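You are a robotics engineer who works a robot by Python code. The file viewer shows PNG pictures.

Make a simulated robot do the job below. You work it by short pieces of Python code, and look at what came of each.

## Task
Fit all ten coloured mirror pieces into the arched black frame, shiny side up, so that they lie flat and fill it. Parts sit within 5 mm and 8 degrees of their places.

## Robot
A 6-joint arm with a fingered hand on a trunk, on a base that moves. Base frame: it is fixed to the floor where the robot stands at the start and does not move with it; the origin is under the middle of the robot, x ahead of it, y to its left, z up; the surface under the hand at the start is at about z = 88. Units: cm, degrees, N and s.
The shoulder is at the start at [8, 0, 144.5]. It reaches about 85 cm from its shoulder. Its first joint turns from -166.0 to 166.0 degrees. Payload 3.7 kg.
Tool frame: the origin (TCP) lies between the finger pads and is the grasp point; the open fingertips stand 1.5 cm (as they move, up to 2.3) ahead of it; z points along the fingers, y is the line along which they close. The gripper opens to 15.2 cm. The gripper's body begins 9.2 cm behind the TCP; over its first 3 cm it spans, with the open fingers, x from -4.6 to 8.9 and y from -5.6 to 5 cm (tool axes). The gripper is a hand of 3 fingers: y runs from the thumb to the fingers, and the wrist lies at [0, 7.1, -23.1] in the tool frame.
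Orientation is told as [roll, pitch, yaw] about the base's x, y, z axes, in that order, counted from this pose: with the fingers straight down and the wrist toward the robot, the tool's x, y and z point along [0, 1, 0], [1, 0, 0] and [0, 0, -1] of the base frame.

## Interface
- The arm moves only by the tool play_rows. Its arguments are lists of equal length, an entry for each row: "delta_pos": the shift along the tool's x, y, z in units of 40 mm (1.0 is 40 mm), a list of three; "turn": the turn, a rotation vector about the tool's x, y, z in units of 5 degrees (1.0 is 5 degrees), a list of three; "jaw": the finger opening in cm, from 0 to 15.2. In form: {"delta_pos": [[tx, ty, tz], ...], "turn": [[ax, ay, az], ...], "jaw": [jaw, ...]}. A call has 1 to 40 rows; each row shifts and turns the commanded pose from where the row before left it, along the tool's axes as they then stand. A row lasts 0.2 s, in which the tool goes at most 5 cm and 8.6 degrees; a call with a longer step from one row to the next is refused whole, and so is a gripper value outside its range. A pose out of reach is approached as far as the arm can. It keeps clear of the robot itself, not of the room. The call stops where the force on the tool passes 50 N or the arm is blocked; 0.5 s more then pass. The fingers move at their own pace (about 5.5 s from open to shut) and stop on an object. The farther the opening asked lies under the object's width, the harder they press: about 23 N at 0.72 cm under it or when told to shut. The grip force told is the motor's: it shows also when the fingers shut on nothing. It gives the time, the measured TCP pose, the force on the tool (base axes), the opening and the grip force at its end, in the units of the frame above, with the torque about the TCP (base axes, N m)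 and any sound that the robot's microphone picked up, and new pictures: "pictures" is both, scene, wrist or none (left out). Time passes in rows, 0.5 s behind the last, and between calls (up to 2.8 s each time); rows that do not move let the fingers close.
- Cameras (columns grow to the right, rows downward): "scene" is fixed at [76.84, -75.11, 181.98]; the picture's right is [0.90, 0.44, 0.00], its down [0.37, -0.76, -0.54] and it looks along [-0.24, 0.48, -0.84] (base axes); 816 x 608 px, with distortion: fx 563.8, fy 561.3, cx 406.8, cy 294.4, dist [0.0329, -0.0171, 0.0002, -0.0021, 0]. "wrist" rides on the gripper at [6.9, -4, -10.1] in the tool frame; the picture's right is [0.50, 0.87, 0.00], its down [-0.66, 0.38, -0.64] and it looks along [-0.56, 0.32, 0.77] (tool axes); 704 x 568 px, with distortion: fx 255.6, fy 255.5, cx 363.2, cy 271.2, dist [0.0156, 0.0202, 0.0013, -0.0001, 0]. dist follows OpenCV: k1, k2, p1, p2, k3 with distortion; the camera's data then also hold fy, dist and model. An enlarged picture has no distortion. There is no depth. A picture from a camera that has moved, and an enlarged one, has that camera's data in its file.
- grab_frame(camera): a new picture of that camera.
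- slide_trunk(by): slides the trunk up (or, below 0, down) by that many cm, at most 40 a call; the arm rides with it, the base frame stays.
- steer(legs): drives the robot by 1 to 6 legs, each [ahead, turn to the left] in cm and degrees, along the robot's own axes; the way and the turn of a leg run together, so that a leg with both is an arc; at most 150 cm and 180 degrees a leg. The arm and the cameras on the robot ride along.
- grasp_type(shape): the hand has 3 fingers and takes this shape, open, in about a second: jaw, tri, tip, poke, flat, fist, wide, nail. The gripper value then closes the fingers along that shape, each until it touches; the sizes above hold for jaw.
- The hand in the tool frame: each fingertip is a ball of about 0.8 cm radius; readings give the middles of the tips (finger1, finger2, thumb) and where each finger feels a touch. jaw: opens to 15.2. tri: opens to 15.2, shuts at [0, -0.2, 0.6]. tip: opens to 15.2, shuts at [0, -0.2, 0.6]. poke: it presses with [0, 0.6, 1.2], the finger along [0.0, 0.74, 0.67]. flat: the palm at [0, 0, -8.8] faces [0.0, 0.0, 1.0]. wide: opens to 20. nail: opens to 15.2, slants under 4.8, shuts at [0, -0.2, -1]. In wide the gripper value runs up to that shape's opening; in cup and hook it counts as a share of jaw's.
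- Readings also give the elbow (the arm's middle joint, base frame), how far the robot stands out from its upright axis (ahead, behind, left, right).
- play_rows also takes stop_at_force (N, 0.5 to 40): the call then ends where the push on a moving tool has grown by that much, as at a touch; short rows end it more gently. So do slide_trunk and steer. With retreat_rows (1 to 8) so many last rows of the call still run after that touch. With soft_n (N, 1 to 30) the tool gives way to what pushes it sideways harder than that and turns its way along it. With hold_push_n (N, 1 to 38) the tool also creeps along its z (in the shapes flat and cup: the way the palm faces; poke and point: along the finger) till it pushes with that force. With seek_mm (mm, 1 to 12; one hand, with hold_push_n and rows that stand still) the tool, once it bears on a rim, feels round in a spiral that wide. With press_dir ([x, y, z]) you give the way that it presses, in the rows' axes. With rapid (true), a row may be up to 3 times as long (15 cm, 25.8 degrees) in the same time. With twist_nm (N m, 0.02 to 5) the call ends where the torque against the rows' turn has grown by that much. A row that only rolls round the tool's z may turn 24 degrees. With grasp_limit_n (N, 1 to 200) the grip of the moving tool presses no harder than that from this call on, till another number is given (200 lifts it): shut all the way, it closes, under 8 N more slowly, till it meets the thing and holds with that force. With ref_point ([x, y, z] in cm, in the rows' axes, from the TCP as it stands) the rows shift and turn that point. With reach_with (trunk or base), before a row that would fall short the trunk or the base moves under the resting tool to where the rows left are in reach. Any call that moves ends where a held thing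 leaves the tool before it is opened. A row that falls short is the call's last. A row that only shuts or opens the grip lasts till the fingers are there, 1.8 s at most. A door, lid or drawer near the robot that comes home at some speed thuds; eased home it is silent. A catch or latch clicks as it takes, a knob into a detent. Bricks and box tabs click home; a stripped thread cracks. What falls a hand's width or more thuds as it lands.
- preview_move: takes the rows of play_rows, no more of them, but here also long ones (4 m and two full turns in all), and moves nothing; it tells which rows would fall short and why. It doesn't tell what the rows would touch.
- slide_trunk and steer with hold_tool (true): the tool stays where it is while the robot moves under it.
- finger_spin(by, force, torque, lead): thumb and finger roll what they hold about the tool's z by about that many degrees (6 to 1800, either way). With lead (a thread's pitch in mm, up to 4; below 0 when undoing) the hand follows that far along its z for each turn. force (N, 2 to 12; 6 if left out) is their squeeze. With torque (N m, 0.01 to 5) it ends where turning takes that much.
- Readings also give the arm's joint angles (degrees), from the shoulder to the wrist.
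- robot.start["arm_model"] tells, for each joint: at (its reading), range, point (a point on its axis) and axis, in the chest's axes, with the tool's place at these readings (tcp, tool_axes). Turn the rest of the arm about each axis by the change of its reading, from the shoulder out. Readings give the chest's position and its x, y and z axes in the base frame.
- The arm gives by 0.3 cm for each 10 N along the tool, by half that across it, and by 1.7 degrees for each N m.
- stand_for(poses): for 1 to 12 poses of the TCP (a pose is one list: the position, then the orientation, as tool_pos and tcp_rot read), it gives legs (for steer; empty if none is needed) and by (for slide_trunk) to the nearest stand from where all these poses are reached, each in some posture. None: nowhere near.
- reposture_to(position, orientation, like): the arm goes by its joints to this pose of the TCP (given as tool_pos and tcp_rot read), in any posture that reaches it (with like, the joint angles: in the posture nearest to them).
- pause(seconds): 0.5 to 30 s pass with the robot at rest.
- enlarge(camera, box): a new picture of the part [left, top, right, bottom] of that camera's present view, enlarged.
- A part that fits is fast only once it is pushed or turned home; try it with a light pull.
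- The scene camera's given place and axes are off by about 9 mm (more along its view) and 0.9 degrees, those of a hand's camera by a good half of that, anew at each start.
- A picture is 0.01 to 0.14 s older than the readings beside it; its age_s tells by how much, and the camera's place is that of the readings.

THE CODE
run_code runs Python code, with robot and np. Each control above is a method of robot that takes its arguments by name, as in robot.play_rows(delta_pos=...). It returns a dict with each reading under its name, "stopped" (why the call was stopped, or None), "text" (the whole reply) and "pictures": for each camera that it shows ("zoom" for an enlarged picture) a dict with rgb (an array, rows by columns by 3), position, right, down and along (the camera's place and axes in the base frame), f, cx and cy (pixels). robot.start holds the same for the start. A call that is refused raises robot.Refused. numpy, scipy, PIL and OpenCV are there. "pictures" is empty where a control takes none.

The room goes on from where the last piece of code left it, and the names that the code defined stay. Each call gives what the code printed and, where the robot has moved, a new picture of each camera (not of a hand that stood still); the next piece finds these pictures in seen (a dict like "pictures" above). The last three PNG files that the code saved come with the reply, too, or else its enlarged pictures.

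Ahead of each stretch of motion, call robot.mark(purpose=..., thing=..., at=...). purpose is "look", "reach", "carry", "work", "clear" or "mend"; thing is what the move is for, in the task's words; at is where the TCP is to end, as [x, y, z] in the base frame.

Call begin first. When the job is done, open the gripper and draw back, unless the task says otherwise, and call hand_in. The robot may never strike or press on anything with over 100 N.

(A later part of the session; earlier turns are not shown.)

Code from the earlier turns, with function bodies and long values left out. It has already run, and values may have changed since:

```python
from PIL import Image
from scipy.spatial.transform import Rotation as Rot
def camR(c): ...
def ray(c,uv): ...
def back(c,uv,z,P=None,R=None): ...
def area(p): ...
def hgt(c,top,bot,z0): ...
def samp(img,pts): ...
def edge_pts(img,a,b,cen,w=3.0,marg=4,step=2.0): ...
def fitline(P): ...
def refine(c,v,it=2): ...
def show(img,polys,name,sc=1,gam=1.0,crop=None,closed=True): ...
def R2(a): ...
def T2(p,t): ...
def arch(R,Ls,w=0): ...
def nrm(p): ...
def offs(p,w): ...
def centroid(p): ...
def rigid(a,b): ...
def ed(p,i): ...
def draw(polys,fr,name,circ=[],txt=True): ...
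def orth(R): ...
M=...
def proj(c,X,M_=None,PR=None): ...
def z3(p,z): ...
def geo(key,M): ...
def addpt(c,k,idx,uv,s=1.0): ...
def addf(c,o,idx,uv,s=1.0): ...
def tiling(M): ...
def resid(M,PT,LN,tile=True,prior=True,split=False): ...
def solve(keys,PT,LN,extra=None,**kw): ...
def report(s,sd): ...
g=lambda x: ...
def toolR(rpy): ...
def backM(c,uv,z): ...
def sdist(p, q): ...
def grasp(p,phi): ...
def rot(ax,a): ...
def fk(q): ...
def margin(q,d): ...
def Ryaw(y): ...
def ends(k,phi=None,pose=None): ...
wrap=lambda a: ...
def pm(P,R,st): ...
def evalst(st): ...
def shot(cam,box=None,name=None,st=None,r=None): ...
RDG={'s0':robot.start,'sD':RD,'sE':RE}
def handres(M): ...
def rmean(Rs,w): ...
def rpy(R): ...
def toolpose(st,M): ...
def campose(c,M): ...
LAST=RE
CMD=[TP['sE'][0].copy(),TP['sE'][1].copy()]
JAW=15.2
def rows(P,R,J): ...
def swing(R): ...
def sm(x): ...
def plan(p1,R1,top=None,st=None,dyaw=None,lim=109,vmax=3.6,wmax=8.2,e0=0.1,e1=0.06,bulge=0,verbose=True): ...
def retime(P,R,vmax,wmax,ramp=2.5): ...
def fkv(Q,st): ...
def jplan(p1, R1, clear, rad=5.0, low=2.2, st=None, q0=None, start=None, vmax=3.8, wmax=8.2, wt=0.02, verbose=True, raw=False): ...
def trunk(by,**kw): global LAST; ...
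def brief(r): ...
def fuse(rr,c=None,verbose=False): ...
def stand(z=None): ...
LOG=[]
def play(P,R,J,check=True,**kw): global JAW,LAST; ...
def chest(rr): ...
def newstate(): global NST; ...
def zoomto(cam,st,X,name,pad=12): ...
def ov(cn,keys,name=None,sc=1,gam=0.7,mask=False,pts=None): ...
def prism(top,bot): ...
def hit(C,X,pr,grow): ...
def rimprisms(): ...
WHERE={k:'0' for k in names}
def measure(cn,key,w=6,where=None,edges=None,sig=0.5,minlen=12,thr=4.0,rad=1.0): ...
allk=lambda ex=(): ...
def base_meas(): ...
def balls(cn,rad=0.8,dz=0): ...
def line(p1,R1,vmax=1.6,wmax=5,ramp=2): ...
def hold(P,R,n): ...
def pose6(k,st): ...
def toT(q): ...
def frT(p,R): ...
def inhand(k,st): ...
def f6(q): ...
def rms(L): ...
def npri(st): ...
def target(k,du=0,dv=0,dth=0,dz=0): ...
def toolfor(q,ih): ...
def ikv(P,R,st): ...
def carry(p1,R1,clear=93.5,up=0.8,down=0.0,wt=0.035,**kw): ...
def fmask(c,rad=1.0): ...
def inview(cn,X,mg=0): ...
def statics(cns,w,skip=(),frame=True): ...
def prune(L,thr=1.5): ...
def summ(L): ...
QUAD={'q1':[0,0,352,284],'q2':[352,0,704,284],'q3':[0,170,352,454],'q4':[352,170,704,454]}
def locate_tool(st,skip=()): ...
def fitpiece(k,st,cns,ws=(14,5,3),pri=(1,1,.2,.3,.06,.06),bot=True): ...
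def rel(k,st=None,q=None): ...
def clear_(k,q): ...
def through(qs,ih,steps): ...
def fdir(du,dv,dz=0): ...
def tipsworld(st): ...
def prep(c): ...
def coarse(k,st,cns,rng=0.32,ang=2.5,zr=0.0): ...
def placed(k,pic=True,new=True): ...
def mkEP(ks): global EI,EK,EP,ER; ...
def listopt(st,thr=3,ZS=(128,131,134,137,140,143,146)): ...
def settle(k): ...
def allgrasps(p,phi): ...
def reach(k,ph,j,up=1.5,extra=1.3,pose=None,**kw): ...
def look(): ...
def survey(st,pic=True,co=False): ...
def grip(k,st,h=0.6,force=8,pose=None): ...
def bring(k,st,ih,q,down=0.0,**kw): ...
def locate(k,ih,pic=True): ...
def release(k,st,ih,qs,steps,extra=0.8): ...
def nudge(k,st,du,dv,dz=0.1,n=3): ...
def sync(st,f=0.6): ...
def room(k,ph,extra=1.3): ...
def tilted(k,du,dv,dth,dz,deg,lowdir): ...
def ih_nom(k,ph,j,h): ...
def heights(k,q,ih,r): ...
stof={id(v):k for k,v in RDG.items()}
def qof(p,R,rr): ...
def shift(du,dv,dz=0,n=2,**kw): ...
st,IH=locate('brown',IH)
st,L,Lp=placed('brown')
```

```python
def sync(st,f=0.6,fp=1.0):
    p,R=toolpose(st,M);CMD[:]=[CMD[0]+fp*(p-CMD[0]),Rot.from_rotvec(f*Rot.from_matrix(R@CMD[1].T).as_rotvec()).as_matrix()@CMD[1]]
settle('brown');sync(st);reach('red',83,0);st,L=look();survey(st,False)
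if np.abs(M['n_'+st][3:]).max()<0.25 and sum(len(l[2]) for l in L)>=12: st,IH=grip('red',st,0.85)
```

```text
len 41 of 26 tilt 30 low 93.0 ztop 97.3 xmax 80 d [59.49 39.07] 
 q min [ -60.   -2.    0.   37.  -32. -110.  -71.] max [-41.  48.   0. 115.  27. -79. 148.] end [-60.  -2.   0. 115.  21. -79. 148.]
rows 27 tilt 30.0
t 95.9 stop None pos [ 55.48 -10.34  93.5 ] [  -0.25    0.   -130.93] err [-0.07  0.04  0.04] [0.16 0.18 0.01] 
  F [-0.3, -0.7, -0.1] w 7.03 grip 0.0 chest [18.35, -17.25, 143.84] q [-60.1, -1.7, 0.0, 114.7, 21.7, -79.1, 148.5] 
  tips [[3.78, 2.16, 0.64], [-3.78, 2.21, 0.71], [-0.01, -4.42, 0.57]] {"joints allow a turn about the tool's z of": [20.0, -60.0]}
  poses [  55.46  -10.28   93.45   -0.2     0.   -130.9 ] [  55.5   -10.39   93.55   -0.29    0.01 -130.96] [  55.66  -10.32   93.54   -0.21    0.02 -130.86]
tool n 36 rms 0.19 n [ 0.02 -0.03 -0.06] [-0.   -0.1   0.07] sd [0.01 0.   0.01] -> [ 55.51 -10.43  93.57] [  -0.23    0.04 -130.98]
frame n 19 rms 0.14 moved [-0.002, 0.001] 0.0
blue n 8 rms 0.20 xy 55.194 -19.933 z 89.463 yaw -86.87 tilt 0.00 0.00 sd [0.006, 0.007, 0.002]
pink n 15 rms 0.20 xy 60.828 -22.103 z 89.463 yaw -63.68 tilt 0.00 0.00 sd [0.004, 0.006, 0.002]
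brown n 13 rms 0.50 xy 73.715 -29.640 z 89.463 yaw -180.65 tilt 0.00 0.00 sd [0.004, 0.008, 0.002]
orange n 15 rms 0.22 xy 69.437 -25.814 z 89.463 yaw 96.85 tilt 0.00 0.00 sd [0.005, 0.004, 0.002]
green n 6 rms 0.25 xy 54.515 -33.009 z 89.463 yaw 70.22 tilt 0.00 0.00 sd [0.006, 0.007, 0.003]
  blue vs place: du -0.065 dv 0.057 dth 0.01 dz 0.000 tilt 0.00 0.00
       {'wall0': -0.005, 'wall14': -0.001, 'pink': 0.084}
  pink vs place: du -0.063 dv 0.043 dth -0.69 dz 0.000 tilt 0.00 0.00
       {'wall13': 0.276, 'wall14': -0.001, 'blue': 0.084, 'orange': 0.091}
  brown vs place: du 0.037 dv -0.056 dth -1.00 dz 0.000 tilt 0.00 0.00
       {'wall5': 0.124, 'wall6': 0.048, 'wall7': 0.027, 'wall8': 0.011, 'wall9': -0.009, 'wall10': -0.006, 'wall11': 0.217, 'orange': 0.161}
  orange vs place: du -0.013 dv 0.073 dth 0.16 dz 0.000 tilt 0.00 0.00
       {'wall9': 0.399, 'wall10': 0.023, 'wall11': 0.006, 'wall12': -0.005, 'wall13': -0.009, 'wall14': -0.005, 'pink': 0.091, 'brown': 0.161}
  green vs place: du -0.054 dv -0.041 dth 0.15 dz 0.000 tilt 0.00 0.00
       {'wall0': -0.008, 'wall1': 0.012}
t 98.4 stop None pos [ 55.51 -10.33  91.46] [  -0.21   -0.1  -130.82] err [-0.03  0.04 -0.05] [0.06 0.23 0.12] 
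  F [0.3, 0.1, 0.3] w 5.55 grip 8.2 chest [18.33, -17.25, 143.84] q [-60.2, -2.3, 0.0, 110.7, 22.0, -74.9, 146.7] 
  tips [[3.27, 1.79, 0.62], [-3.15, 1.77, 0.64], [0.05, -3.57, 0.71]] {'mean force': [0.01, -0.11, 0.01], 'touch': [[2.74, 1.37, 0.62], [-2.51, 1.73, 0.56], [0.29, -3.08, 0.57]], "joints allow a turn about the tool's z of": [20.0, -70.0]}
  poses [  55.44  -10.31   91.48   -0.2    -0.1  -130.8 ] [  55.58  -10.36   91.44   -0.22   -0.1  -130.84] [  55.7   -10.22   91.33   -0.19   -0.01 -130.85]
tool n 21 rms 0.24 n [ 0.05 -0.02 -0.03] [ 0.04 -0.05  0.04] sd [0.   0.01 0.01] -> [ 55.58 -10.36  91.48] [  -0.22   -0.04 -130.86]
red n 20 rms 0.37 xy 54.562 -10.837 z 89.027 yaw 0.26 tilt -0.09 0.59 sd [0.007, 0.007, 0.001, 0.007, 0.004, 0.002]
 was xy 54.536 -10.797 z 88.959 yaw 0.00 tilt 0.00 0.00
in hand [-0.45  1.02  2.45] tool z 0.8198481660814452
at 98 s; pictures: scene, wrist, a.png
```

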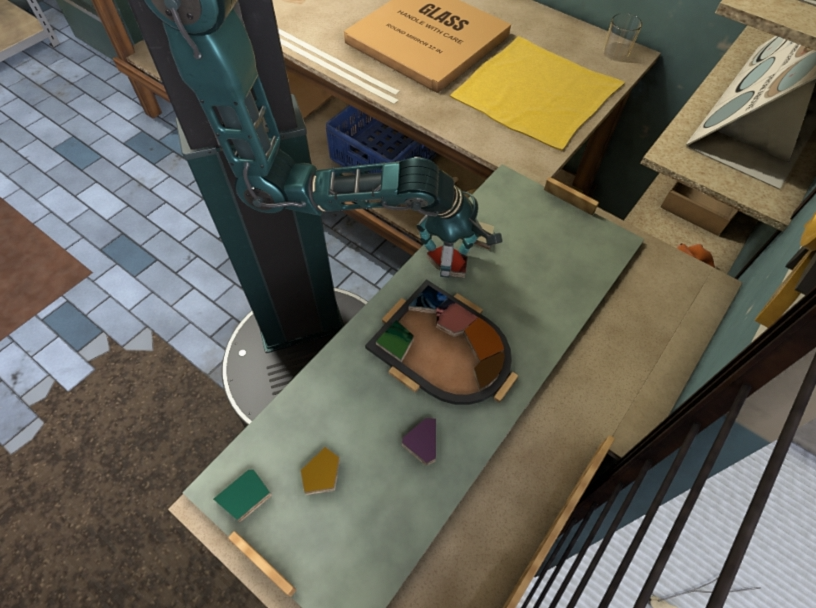

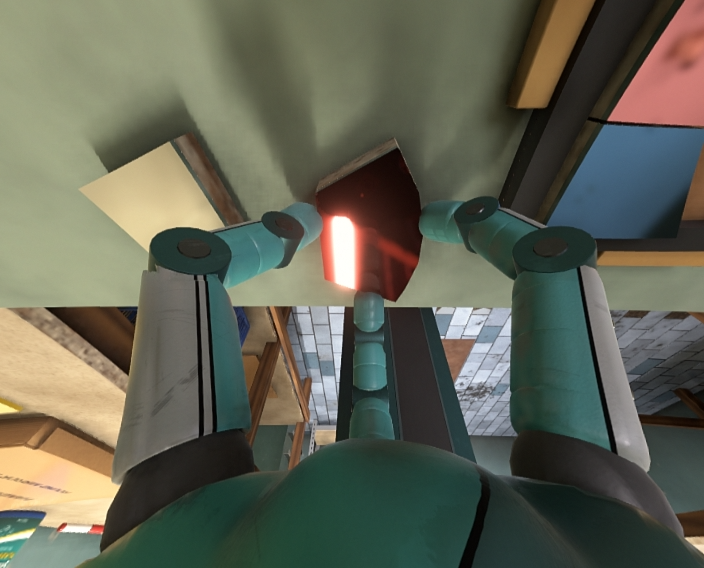

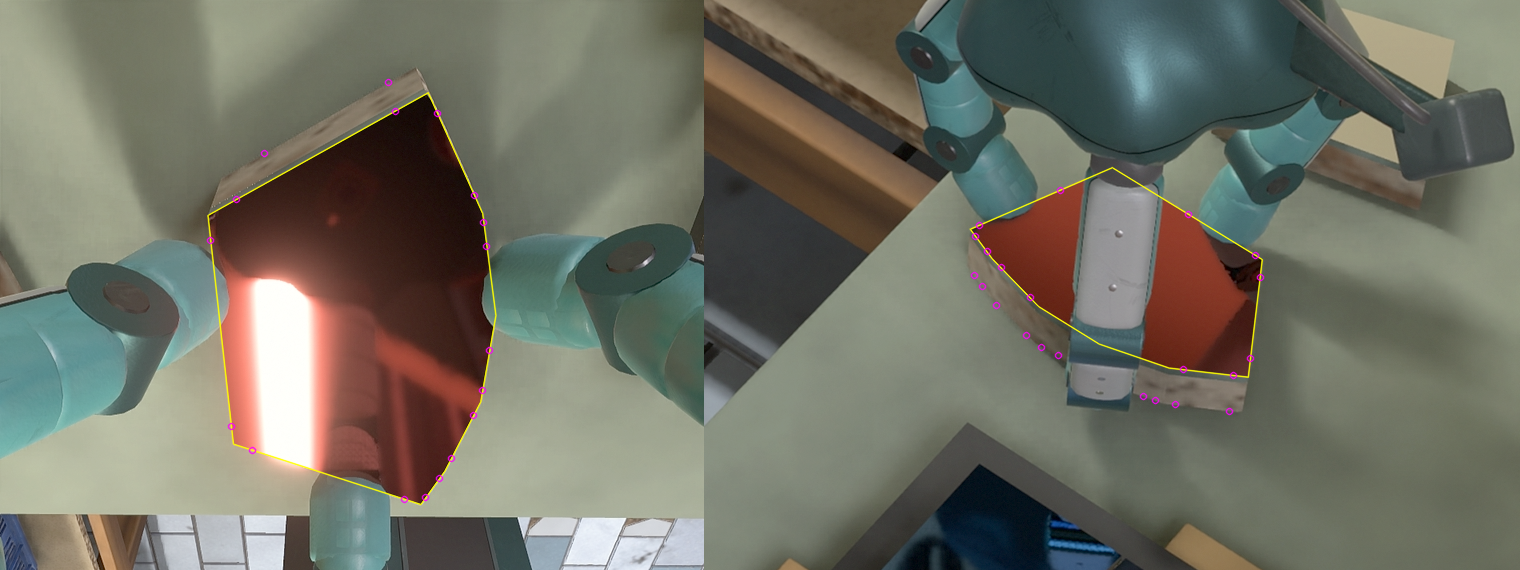

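```python
room('red',83)
for q in (target('red',0,-0.06,0,0.25),target('red',-0.03,-0.07,0,0.25),target('red',-0.2,0.05,0,0.9)): heights('red',q,IH,3.6)
r=bring('red',st,IH,target('red',-0.25,0.08,0,2.3))
st,IH=locate('red',IH)
```

```text
red 83 pick {} place {'brown': [4.07, 7.89, 1.68], 'orange': [8.01, 9.09, 2.11]}
  nails [0.88 0.86 0.91] under [0.8, 0, 0] bottom [0.25 0.25 0.25 0.25 0.25 0.25 0.25 0.25] q [ -22.   25.    0.   74.   41. -100.   92.] d 52.7 {'wall1': 0.0, 'wall2': -0.001, 'wall3': 0.003, 'wall4': 0.011, 'wall5': 0.022, 'wall6': 0.004, 'brown': 0.08}
  nails [0.88 0.86 0.91] under [0.8, 0, 0] bottom [0.25 0.25 0.25 0.25 0.25 0.25 0.25 0.25] q [ -22.   25.    0.   74.   41. -100.   92.] d 52.7 {'wall1': -0.01, 'wall2': -0.007, 'wall3': 0.006, 'wall4': 0.022, 'wall5': 0.04, 'wall6': 0.028, 'brown': 0.106}
  nails [1.53 1.51 1.56] under [0.8, 0, 0] bottom [0.9 0.9 0.9 0.9 0.9 0.9 0.9 0.9] q [ -22.   25.    0.   76.   41. -101.   94.] d 52.2 {'wall1': 0.11, 'wall2': 0.134, 'wall3': 0.182, 'wall4': 0.221, 'wall5': 0.248, 'wall6': 0.231, 'brown': 0.122}
len 28 of 26 tilt 0 low 92.9 ztop 96.2 xmax 67 d [39.96 51.38] 
 q min [ -60.   -2.    0.   79.   22. -104.   96.] max [-22.  25.   0. 116.  42. -76. 147.] end [ -22.   25.    0.   79.   42. -103.   96.]
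rows 10 tilt 0.0
t 100.8 stop None pos [ 66.5  -33.68  94.26] [   0.37    0.43 -109.1 ] err [-0.21  0.04  0.03] [-0.05 -0.2  -0.07] 
  F [1.3, 0.0, 0.4] w 5.53 grip 8.0 chest [18.34, -17.27, 143.84] q [-21.6, 24.7, 0.0, 79.4, 41.7, -103.3, 95.7] 
  tips [[3.27, 1.79, 0.62], [-3.15, 1.77, 0.64], [-0.02, -3.51, 0.62]] {'touch': [[2.61, 1.37, 0.59], [-2.57, 1.77, 0.6], [0.28, -3.09, 0.56]], "joints allow a turn about the tool's z of": [70.0, -20.0]}
  poses [  66.48  -33.7    94.26    0.4     0.4  -109.2 ] [  66.51  -33.65   94.26    0.35    0.46 -109.01] [  66.6   -33.42   94.18    0.42    0.51 -109.11]
tool n 43 rms 0.32 n [0.04 0.03 0.02] [-0.02 -0.07  0.03] sd [0.   0.01 0.01] -> [ 66.49 -33.7   94.28] [   0.34    0.47 -109.09]
red n 18 rms 0.44 xy 65.764 -34.510 z 91.840 yaw 21.90 tilt -0.55 -0.43 sd [0.01, 0.007, 0.001, 0.008, 0.004, 0.003]
  red vs place: du -0.447 dv 0.050 dth -0.19 dz 2.377 tilt -0.55 -0.43
   {'wall1': 0.114, 'wall2': 0.164, 'wall3': 0.271, 'wall4': 0.359, 'brown': 0.291}
  slip [ 0.01 -0.   -0.03] [-0.61 -0.02 -0.14]
at 101 s; pictures: scene, wrist, a.png
```

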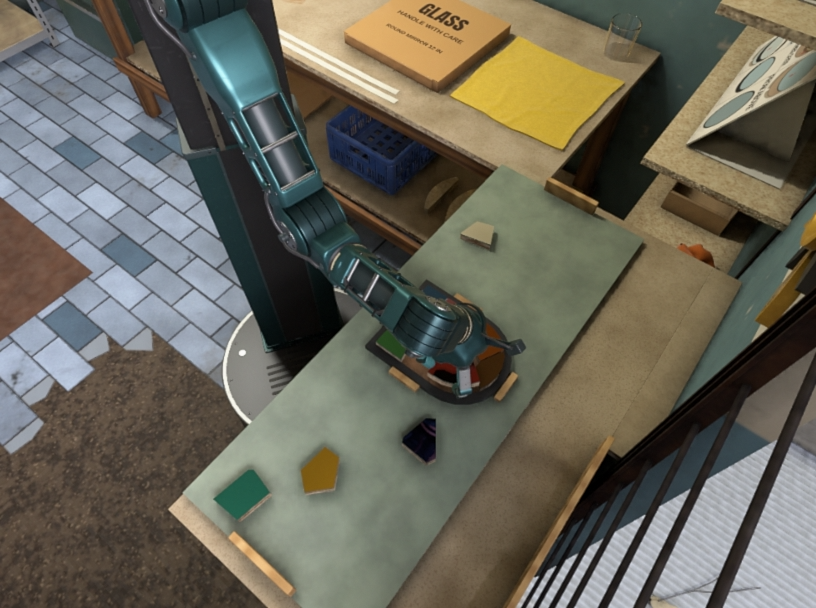

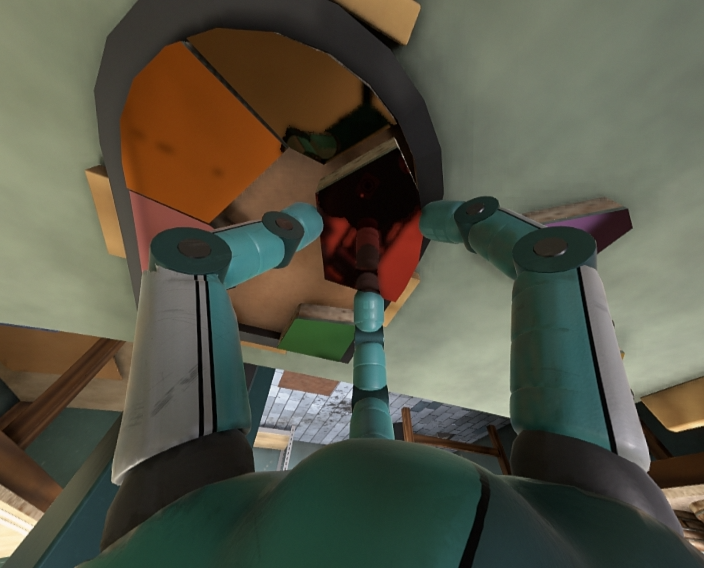

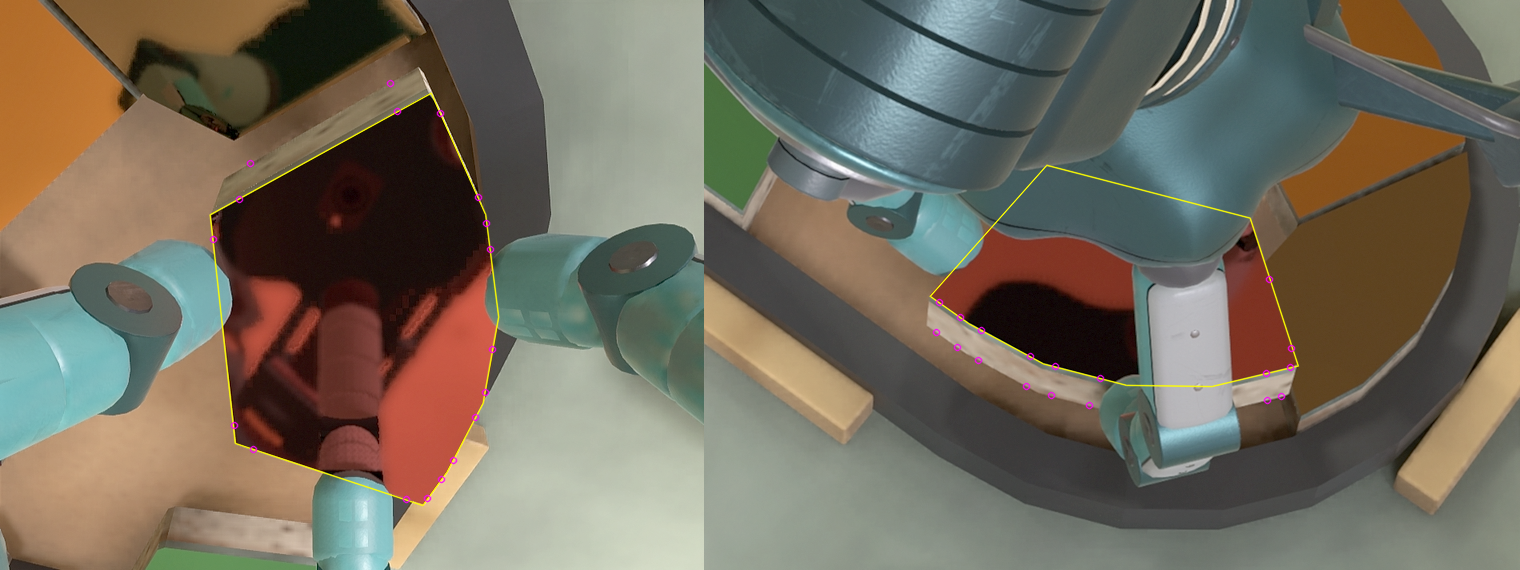

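```python
sync(st,0.6,0.7)
P,R=through([target('red',-.3,.06,0,1.5),target('red',-.2,.05,0,0.6),target('red',0.03,-0.07,0,0.27)],IH,[2,2,2])
r=play(P,R,0,stop_at_force=3.0)
st,IH=locate('red',IH)
```

```text
t 102.5 stop None pos [ 66.96 -33.93  92.13] [  -0.19    0.83 -108.94] err [ 0.01  0.   -0.04] [-0.04 -0.04 -0.04] 
  F [-0.6, 0.5, 0.0] w 5.61 grip 8.1 chest [18.33, -17.24, 143.84] q [-21.3, 25.9, 0.0, 72.6, 41.4, -99.7, 92.1] 
  tips [[3.08, 1.8, 0.62], [-3.15, 1.77, 0.64], [-0.02, -3.51, 0.62]] {'touch': [[2.69, 1.35, 0.65], [-2.53, 1.7, 0.71], [0.33, -3.0, 0.6]], "joints allow a turn about the tool's z of": [80.0, -30.0]}
  poses [  66.94  -33.92   92.16   -0.2     0.8  -108.9 ] [  66.98  -33.95   92.11   -0.19    0.87 -108.98] [  67.07  -33.83   92.07   -0.21    0.92 -109.  ]
tool n 50 rms 0.30 n [ 0.01  0.01 -0.02] [-0.01 -0.02 -0.  ] sd [0. 0. 0.] -> [ 66.97 -33.93  92.12] [  -0.21    0.86 -108.97]
red n 12 rms 0.09 xy 66.215 -34.717 z 89.671 yaw 22.14 tilt 0.52 -0.06 sd [0.007, 0.007, 0.001, 0.008, 0.004, 0.003]
  red vs place: du 0.037 dv -0.060 dth 0.05 dz 0.208 tilt 0.52 -0.06
   {'wall1': -0.002, 'wall2': -0.005, 'wall3': -0.01, 'wall4': -0.009, 'wall5': -0.004, 'wall6': -0.027, 'brown': 0.053}
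  slip [-0.01  0.    0.02] [ 0.49 -0.22  0.12]
at 102 s; pictures: scene, wrist, a.png
```

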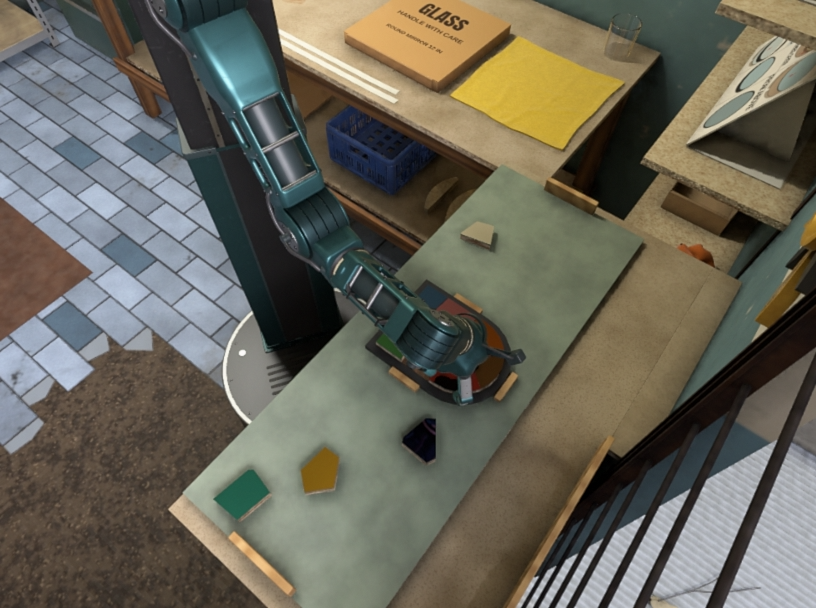

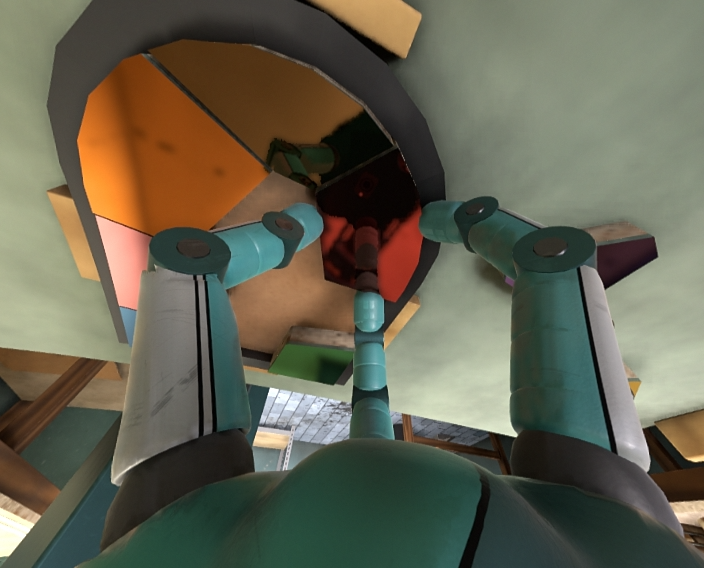

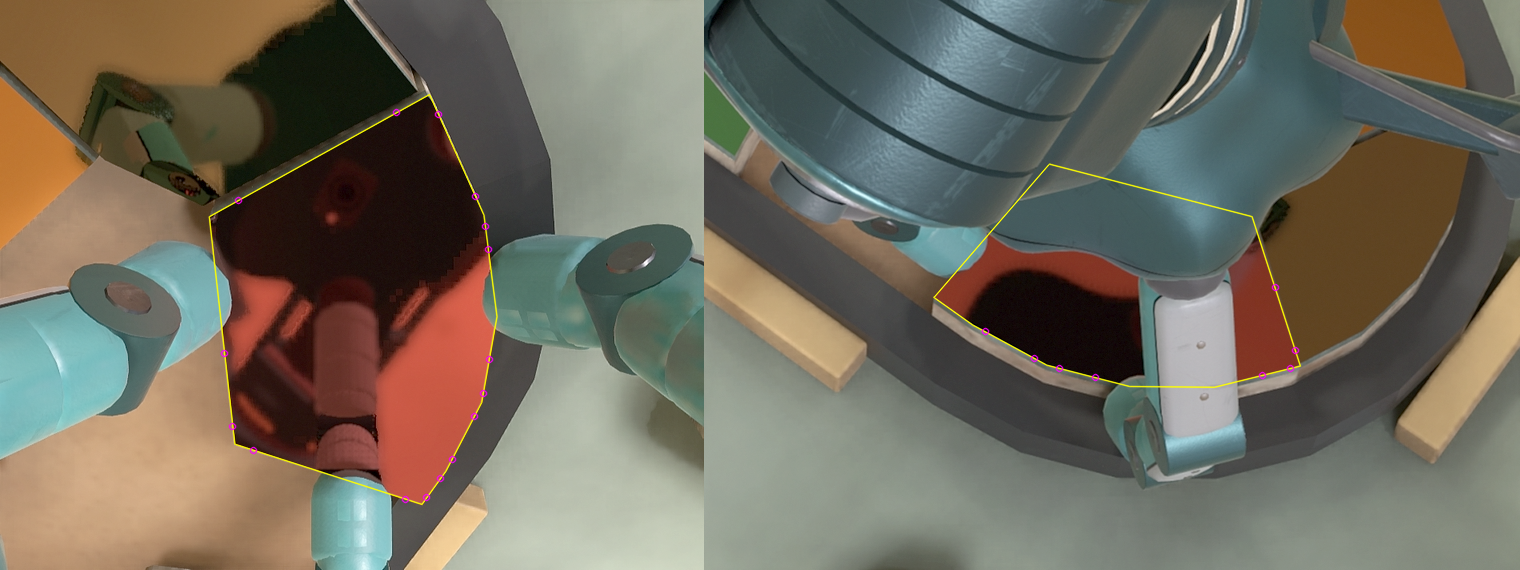

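```python
r=release('red',st,IH,[],[])
st,L,Lp=placed('red')
from scipy.optimize import minimize
def gaps(k,q):
    p,Q=toT(q);poly=(z3(M['s_'+k],0)@Q.T+p)[:,:2];F=geo(('F','in'),M)[:,:2];out=[(-((poly[:,None]-F[None])*nrm(F)).sum(-1)).min()]
    for j,s in WHERE.items():
        if j!=k and s!='0':
            o=geo((j,'top',s),M)[:,:2];out.append(min(sdist(o,poly)[0].min(),sdist(poly,o)[0].min()))
    return np.array(out)
def bestpose(k):
    f=lambda x:np.log(np.exp(-gaps(k,target(k,*x))/0.01).sum())*0.01+0.004*x[2]**2+0.05*(x[0]**2+x[1]**2)
    s=minimize(f,[0,0,0],method='Nelder-Mead',options=dict(initial_simplex=[[0,0,0],[.05,0,0],[0,.05,0],[0,0,.5]],xatol=2e-3,fatol=1e-4));print(k,'best',s.x.round(3).tolist(),clear_(k,target(k,*s.x)));return s.x
x_=bestpose('yellow')
for ph in (-9,-6):
    i0,i1,r_=ih_nom('yellow',ph,0,0.85)
    for t_,dz in ((0,1.05),(5,0.85),(8,0.75)): heights('yellow',tilted('yellow',*x_,dz,t_,ph),(i0,i1),r_)
    heights('yellow',tilted('yellow',*x_,2.3,8,ph),(i0,i1),r_)
```

```text
t 103.5 stop None pos [ 66.96 -33.86  92.13] [  -0.11    0.83 -108.98] err [-0.    0.07  0.01] [-0.06 -0.1  -0.03] 
  F [-0.6, -0.3, 0.4] w 6.28 grip 0.1 chest [18.32, -17.25, 143.84] q [-21.3, 25.8, 0.0, 72.7, 41.4, -99.6, 92.1] 
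  tips [[3.43, 2.0, 0.63], [-3.41, 2.03, 0.65], [-0.01, -3.81, 0.6]] {'mean force': [-0.2, 0.28, 0.11], 'touch': [[3.15, 2.39, 1.62], None, None], "joints allow a turn about the tool's z of": [80.0, -30.0]}
  poses [  66.94  -33.93   92.17   -0.1     0.8  -108.9 ] [  66.99  -33.79   92.09   -0.11    0.87 -109.05] [  67.08  -33.84   92.07   -0.12    0.92 -109.  ]
tool n 20 rms 0.15 n [ 0.02 -0.07  0.01] [-0.02 -0.08  0.01] sd [0.01 0.01 0.01] -> [ 66.96 -33.94  92.13] [  -0.04    0.89 -108.97]
red n 12 rms 0.10 xy 66.230 -34.718 z 89.466 yaw 22.39 tilt -0.10 -0.03 sd [0.007, 0.008, 0.001, 0.008, 0.004, 0.003]
  red vs place: du 0.052 dv -0.058 dth 0.30 dz 0.002 tilt -0.10 -0.03
{'wall1': -0.009, 'wall2': -0.01, 'wall3': -0.013, 'wall4': -0.008, 'wall5': -0.002, 'wall6': -0.022, 'brown': 0.029}
yellow best [0.015, -0.067, 0.034] {'wall0': 0.075, 'blue': 0.237, 'pink': 0.071, 'green': 0.076}
  nails [1.77 1.77 1.77] under [1.7, 1.7, 0] bottom [1.05 1.05 1.05 1.05 1.05] q [ -42.   -6.    0.  118.  -12.  -74. -163.] d 37.8 {'wall0': 0.075, 'blue': 0.237, 'pink': 0.071, 'green': 0.076}
  nails [1.57 1.57 1.1 ] under [1.7, 1.7, 0] bottom [0.94 0.9  0.51 0.41 0.6 ] q [ -41.   -2.    0.  114.  -10.  -79. -164.] d 39.2 {'wall0': 0.077, 'blue': 0.23, 'pink': 0.083, 'green': 0.076}
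  nails [1.47 1.47 0.72] under [1.7, 1.7, 0] bottom [0.9  0.83 0.2  0.05 0.35] q [ -40.    0.    0.  112.   -8.  -81. -165.] d 40.1 {'wall0': 0.08, 'blue': 0.219, 'pink': 0.103, 'green': 0.076}
  nails [3.02 3.02 2.27] under [1.7, 1.7, 0] bottom [2.45 2.38 1.75 1.6  1.9 ] q [ -40.    1.    0.  115.   -8.  -85. -166.] d 39.1 {'wall0': 0.08, 'blue': 0.219, 'pink': 0.103, 'green': 0.076}
  nails [1.77 1.77 1.77] under [1.7, 1.7, 0] bottom [1.05 1.05 1.05 1.05 1.05] q [ -42.   -6.    0.  118.  -10.  -73. -166.] d 37.8 {'wall0': 0.075, 'blue': 0.237, 'pink': 0.071, 'green': 0.076}
  nails [1.57 1.57 1.1 ] under [1.7, 1.7, 0] bottom [0.94 0.91 0.52 0.4  0.58] q [ -40.   -2.    0.  114.   -8.  -78. -168.] d 39.3 {'wall0': 0.077, 'blue': 0.23, 'pink': 0.084, 'green': 0.075}
  nails [1.46 1.46 0.71] under [1.7, 1.7, 0] bottom [0.9  0.85 0.22 0.04 0.33] q [ -40.    0.    0.  112.   -7.  -81. -168.] d 40.2 {'wall0': 0.081, 'blue': 0.219, 'pink': 0.106, 'green': 0.075}
  nails [3.01 3.01 2.26] under [1.7, 1.7, 0] bottom [2.45 2.4  1.77 1.59 1.88] q [ -40.    1.    0.  114.   -7.  -84. -169.] d 39.1 {'wall0': 0.081, 'blue': 0.219, 'pink': 0.106, 'green': 0.075}
at 104 s; pictures: scene, wrist, a.png
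```

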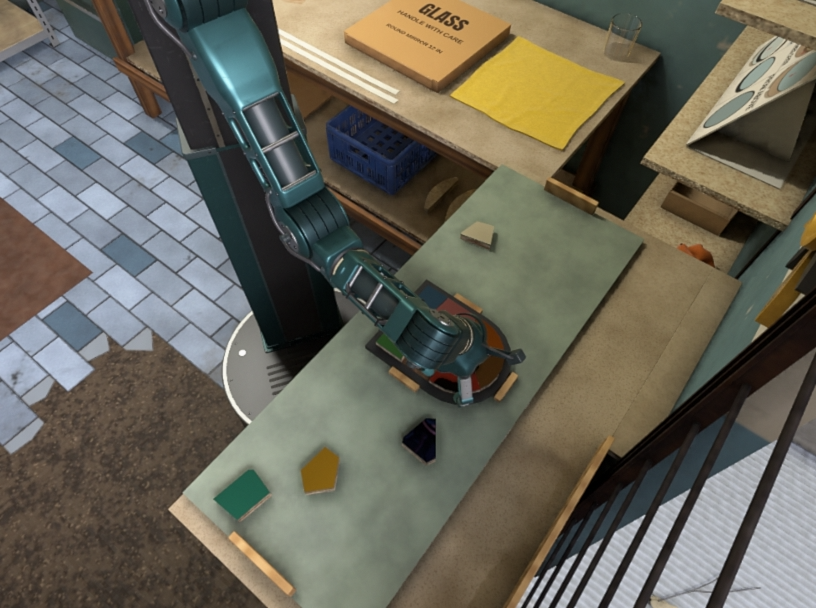

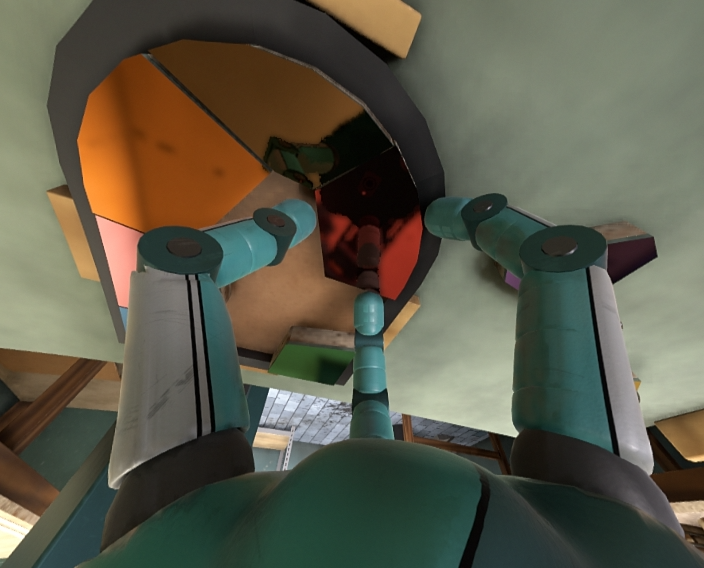

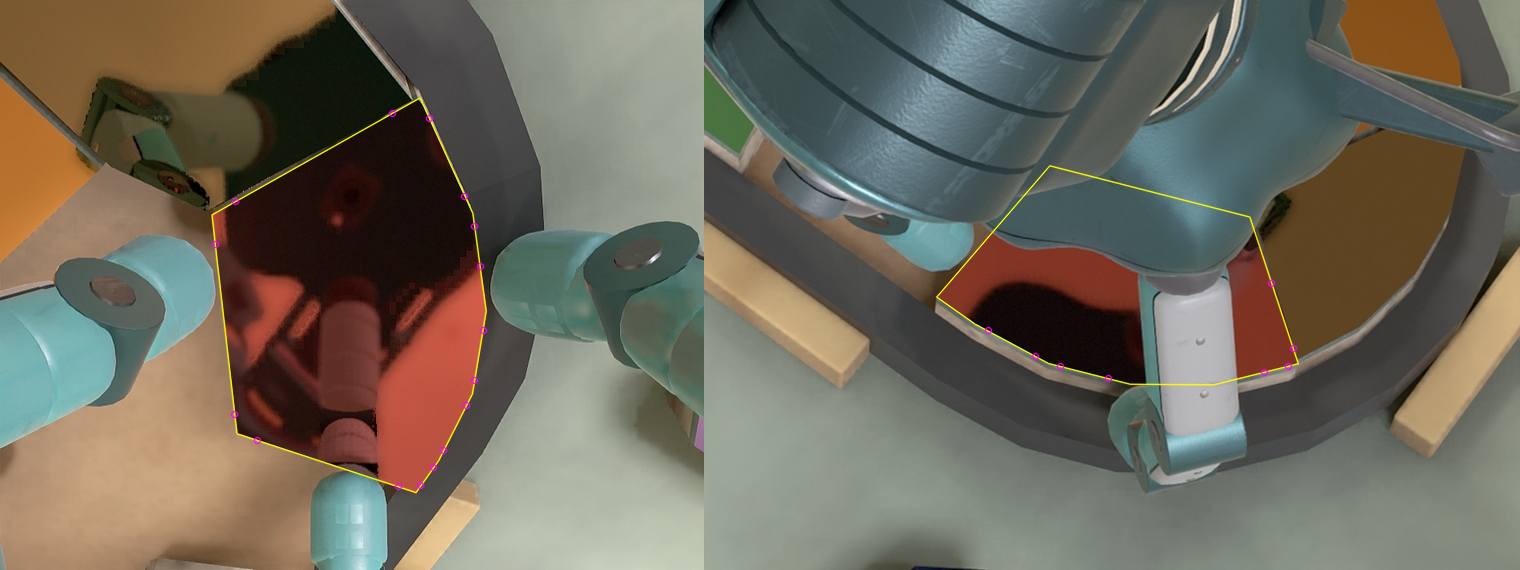

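```python
settle('red');sync(st);reach('yellow',-8,0);st,L=look();survey(st,False)
if np.abs(M['n_'+st][3:]).max()<0.25 and sum(len(l[2]) for l in L)>=12: st,IH=grip('yellow',st,1.0)
```

```text
len 28 of 27 tilt 1 low 93.0 ztop 95.4 xmax 67 d [52.16 54.14] 
 q min [ -21.   25.    0.   68.   40. -105.   94.] max [ 12.  30.   0.  81.  42. -97.  98.] end [ 12.  30.  -0.  68.  40. -97.  94.]
rows 10 tilt 1.0
t 105.9 stop None pos [ 55.18 -58.44  93.43] [  -0.25   -0.08 -146.15] err [ 0.13 -0.13 -0.02] [ 0.17  0.21 -0.03] 
  F [0.1, 1.0, -0.1] w 6.54 grip 0.2 chest [18.33, -17.27, 143.84] q [12.1, 30.8, 0.0, 67.3, 40.2, -97.0, 94.6] 
  tips [[3.58, 2.15, 0.54], [-3.52, 1.95, 0.62], [0.0, -4.09, 0.59]] {"joints allow a turn about the tool's z of": [70.0, -50.0]}
  poses [  55.23  -58.38   93.42   -0.3     0.   -146.1 ] [  55.14  -58.5    93.45   -0.21   -0.16 -146.21] [  55.22  -58.36   93.35   -0.28   -0.16 -146.1 ]
tool n 23 rms 0.20 n [0.05 0.04 0.03] [-0.05  0.02  0.02] sd [0.01 0.01 0.01] -> [ 55.14 -58.41  93.44] [  -0.32   -0.09 -146.12]
frame n 15 rms 0.15 moved [0.002, -0.002] -0.01
blue n 6 rms 0.07 xy 55.193 -19.934 z 89.463 yaw -86.87 tilt 0.00 0.00 sd [0.008, 0.007, 0.003]
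pink n 15 rms 0.37 xy 60.827 -22.106 z 89.463 yaw -63.61 tilt 0.00 0.00 sd [0.005, 0.006, 0.002]
red n 12 rms 0.23 xy 66.236 -34.714 z 89.463 yaw 22.40 tilt 0.00 0.00 sd [0.006, 0.005, 0.002]
brown n 11 rms 0.24 xy 73.714 -29.640 z 89.463 yaw -180.68 tilt 0.00 0.00 sd [0.004, 0.012, 0.002]
orange n 15 rms 0.23 xy 69.437 -25.816 z 89.463 yaw 96.90 tilt 0.00 0.00 sd [0.005, 0.004, 0.002]
green n 6 rms 0.19 xy 54.517 -33.007 z 89.463 yaw 70.19 tilt 0.00 0.00 sd [0.006, 0.007, 0.002]
  blue vs place: du -0.070 dv 0.057 dth 0.02 dz 0.000 tilt 0.00 0.00
       {'wall0': -0.009, 'wall14': -0.001, 'pink': 0.086}
  pink vs place: du -0.067 dv 0.042 dth -0.61 dz 0.000 tilt 0.00 0.00
       {'wall13': 0.27, 'wall14': 0.003, 'blue': 0.086, 'orange': 0.093}
  red vs place: du 0.055 dv -0.050 dth 0.32 dz 0.000 tilt 0.00 0.00
       {'wall1': -0.002, 'wall2': -0.003, 'wall3': -0.006, 'wall4': -0.004, 'wall5': 0.002, 'wall6': -0.02, 'brown': 0.02}
  brown vs place: du 0.033 dv -0.052 dth -1.03 dz 0.000 tilt 0.00 0.00
       {'wall5': 0.131, 'wall6': 0.054, 'wall7': 0.032, 'wall8': 0.013, 'wall9': -0.009, 'wall10': -0.007, 'wall11': 0.214, 'red': 0.02, 'orange': 0.157}
  orange vs place: du -0.016 dv 0.074 dth 0.22 dz 0.000 tilt 0.00 0.00
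       {'wall10': 0.024, 'wall11': 0.006, 'wall12': -0.005, 'wall13': -0.009, 'wall14': -0.004, 'pink': 0.093, 'brown': 0.157}
  green vs place: du -0.054 dv -0.038 dth 0.14 dz 0.000 tilt 0.00 0.00
       {'wall0': -0.007, 'wall1': 0.015}
t 108.5 stop None pos [ 55.1  -58.29  91.79] [   0.38    0.23 -146.1 ] err [0.05 0.02 0.13] [-0.19 -0.4   0.03] 
  F [0.5, -0.1, 1.2] w 5.06 grip 4.7 chest [18.31, -17.24, 143.85] q [12.2, 30.0, 0.0, 65.0, 40.4, -94.3, 92.1] 
  tips [[2.81, 1.57, 0.46], [-2.81, 1.57, 0.63], [-0.02, -3.3, 0.56]] {'mean force': [0.13, -0.13, 0.35], 'touch': [[2.28, 1.67, 0.88], [-2.42, 1.26, 0.87], [-0.1, -2.76, 0.96]], "joints allow a turn about the tool's z of": [70.0, -70.0]}
  poses [  55.1   -58.29   91.79    0.4     0.2  -146.1 ] [  55.1   -58.28   91.79    0.37    0.26 -146.11] [  55.08  -58.15   91.78    0.4     0.28 -146.03]
tool n 12 rms 0.35 n [ 0.02 -0.03  0.03] [-0.02  0.02  0.02] sd [0.01 0.02 0.01] -> [ 55.08 -58.24  91.81] [   0.39    0.28 -146.06]
yellow n 8 rms 0.13 xy 53.343 -58.926 z 88.955 yaw -0.93 tilt 0.05 -0.16 sd [0.013, 0.009, 0.002, 0.014, 0.003, 0.003]
 was xy 53.367 -58.956 z 88.959 yaw 0.00 tilt 0.00 0.00
in hand [-0.42  1.83  2.84] tool z 1.14668752557117
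at 109 s; pictures: scene, wrist, a.png
```

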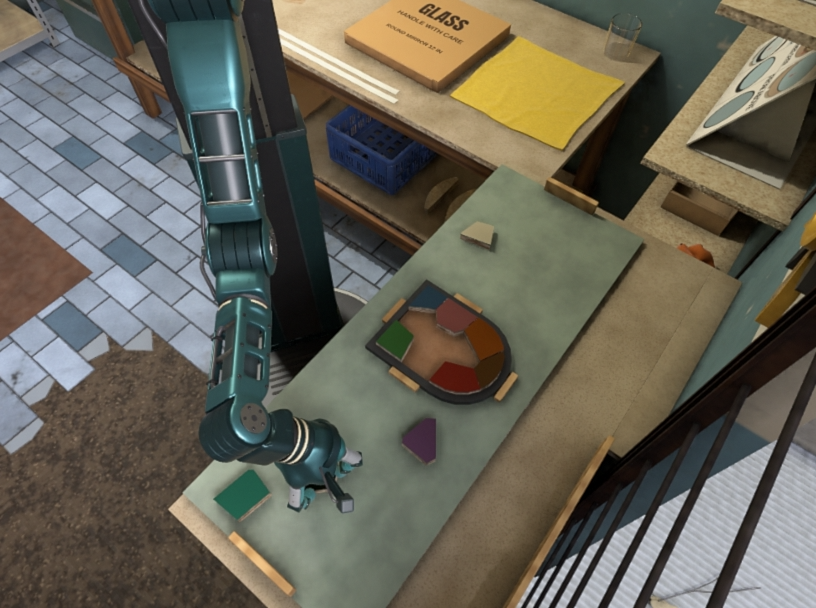

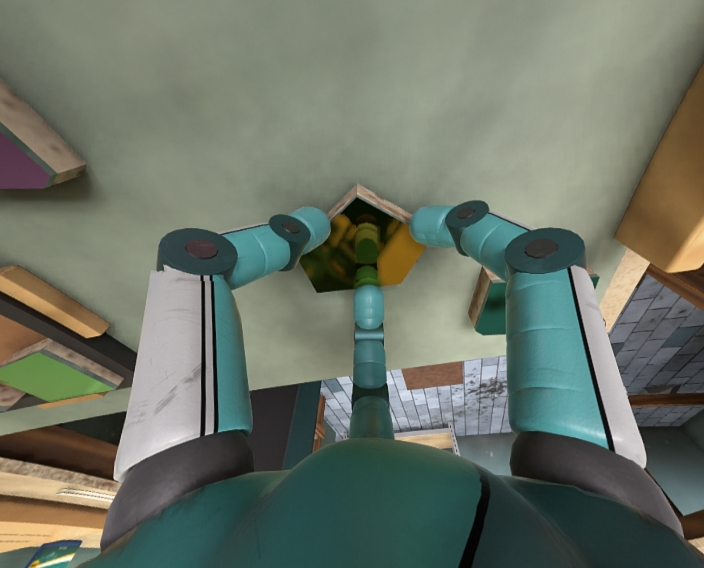

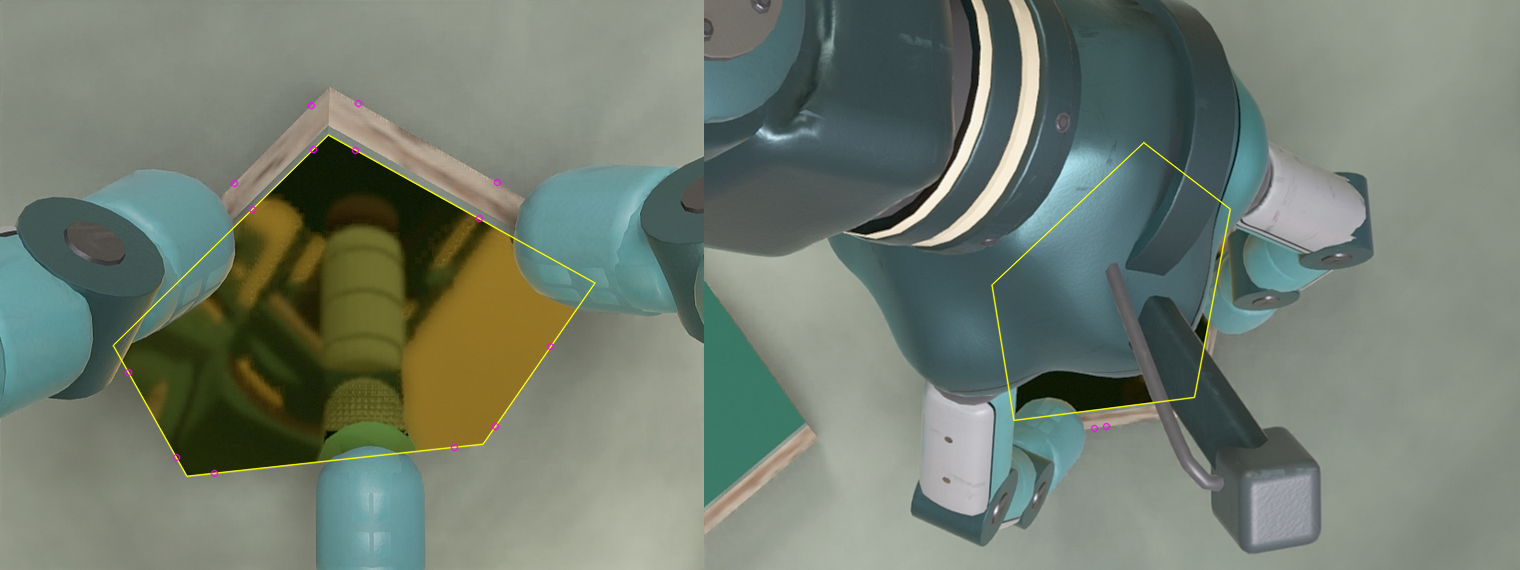

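```python
sync(st,0.6,1.0);p_=CMD[0]-[0,0,0.27]
robot.mark(purpose='mend',thing='yellow mirror piece',at=[float(x) for x in p_])
r=play(np.array([CMD[0],p_,p_,p_,p_]),np.array([CMD[1]]*5),[5.8,5.8,5.8,0,0])
def regauge(k):
    q0=pose6(k,WHERE[k]);st=newstate();M['n_'+st]=np.zeros(6);M['p_%s_%s'%(k,st)]=q0+[0,0,0,0.03,0,0];WHERE[k]=st
    for q_,b_ in QUAD.items(): shot('wrist',b_,st+'_'+q_,st,LAST)
    X=np.r_[geo((k,'top',st),M),geo((k,'bot',st),M)];zoomto('wrist',st,X,st+'_p',25);zoomto('scene',st,X,st+'_s',25)
    L=locate_tool(st,(k,));cns=[st+'_p',st+'_s'];coarse(k,st,cns[:1],0.3,3);Lp=fitpiece(k,st,cns,(6,4,3))
    ks=[(k,'top',st)];Image.fromarray(np.c_['1',ov(st+'_p',ks,pts=Lp),ov(st+'_s',ks,pts=Lp)[18:588]]).save('im/a.png')
    ih=inhand(k,st);print('in hand',ih[0]);return st,ih
st,IH=regauge('yellow')
```

```text
t 111.0 stop None pos [ 55.03 -58.24  91.42] [   0.34    0.14 -146.13] err [-0.05 -0.   -0.11] [-0.1  -0.04 -0.04] 
  F [0.6, -0.5, -0.2] w 5.12 grip 8.2 chest [18.32, -17.27, 143.84] q [12.2, 30.0, 0.0, 64.3, 40.3, -93.8, 91.6] 
  tips [[2.78, 1.62, 0.6], [-2.91, 1.82, 0.62], [0.01, -3.28, 0.56]] {'mean force': [-0.08, -0.36, 0.38], 'touch': [[2.21, 1.54, 0.61], [-2.36, 1.25, 0.61], [-0.23, -2.68, 0.61]], "joints allow a turn about the tool's z of": [70.0, -70.0]}
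  poses [  54.99  -58.21   91.39    0.3     0.1  -146.2 ] [  55.07  -58.28   91.46    0.37    0.19 -146.06] [  55.16  -58.05   91.48    0.39    0.21 -146.2 ]
tool n 12 rms 0.27 n [-0.08 -0.03  0.01] [-0.04 -0.1   0.15] sd [0.01 0.02 0.01] -> [ 55.01 -58.31  91.58] [   0.42    0.13 -146.13]
yellow n 8 rms 0.47 xy 53.284 -58.963 z 89.095 yaw -1.59 tilt -0.21 -0.13 sd [0.013, 0.009, 0.002, 0.013, 0.003, 0.003]
in hand [-0.44  1.8   2.48]
at 111 s; pictures: scene, wrist, a.png
```

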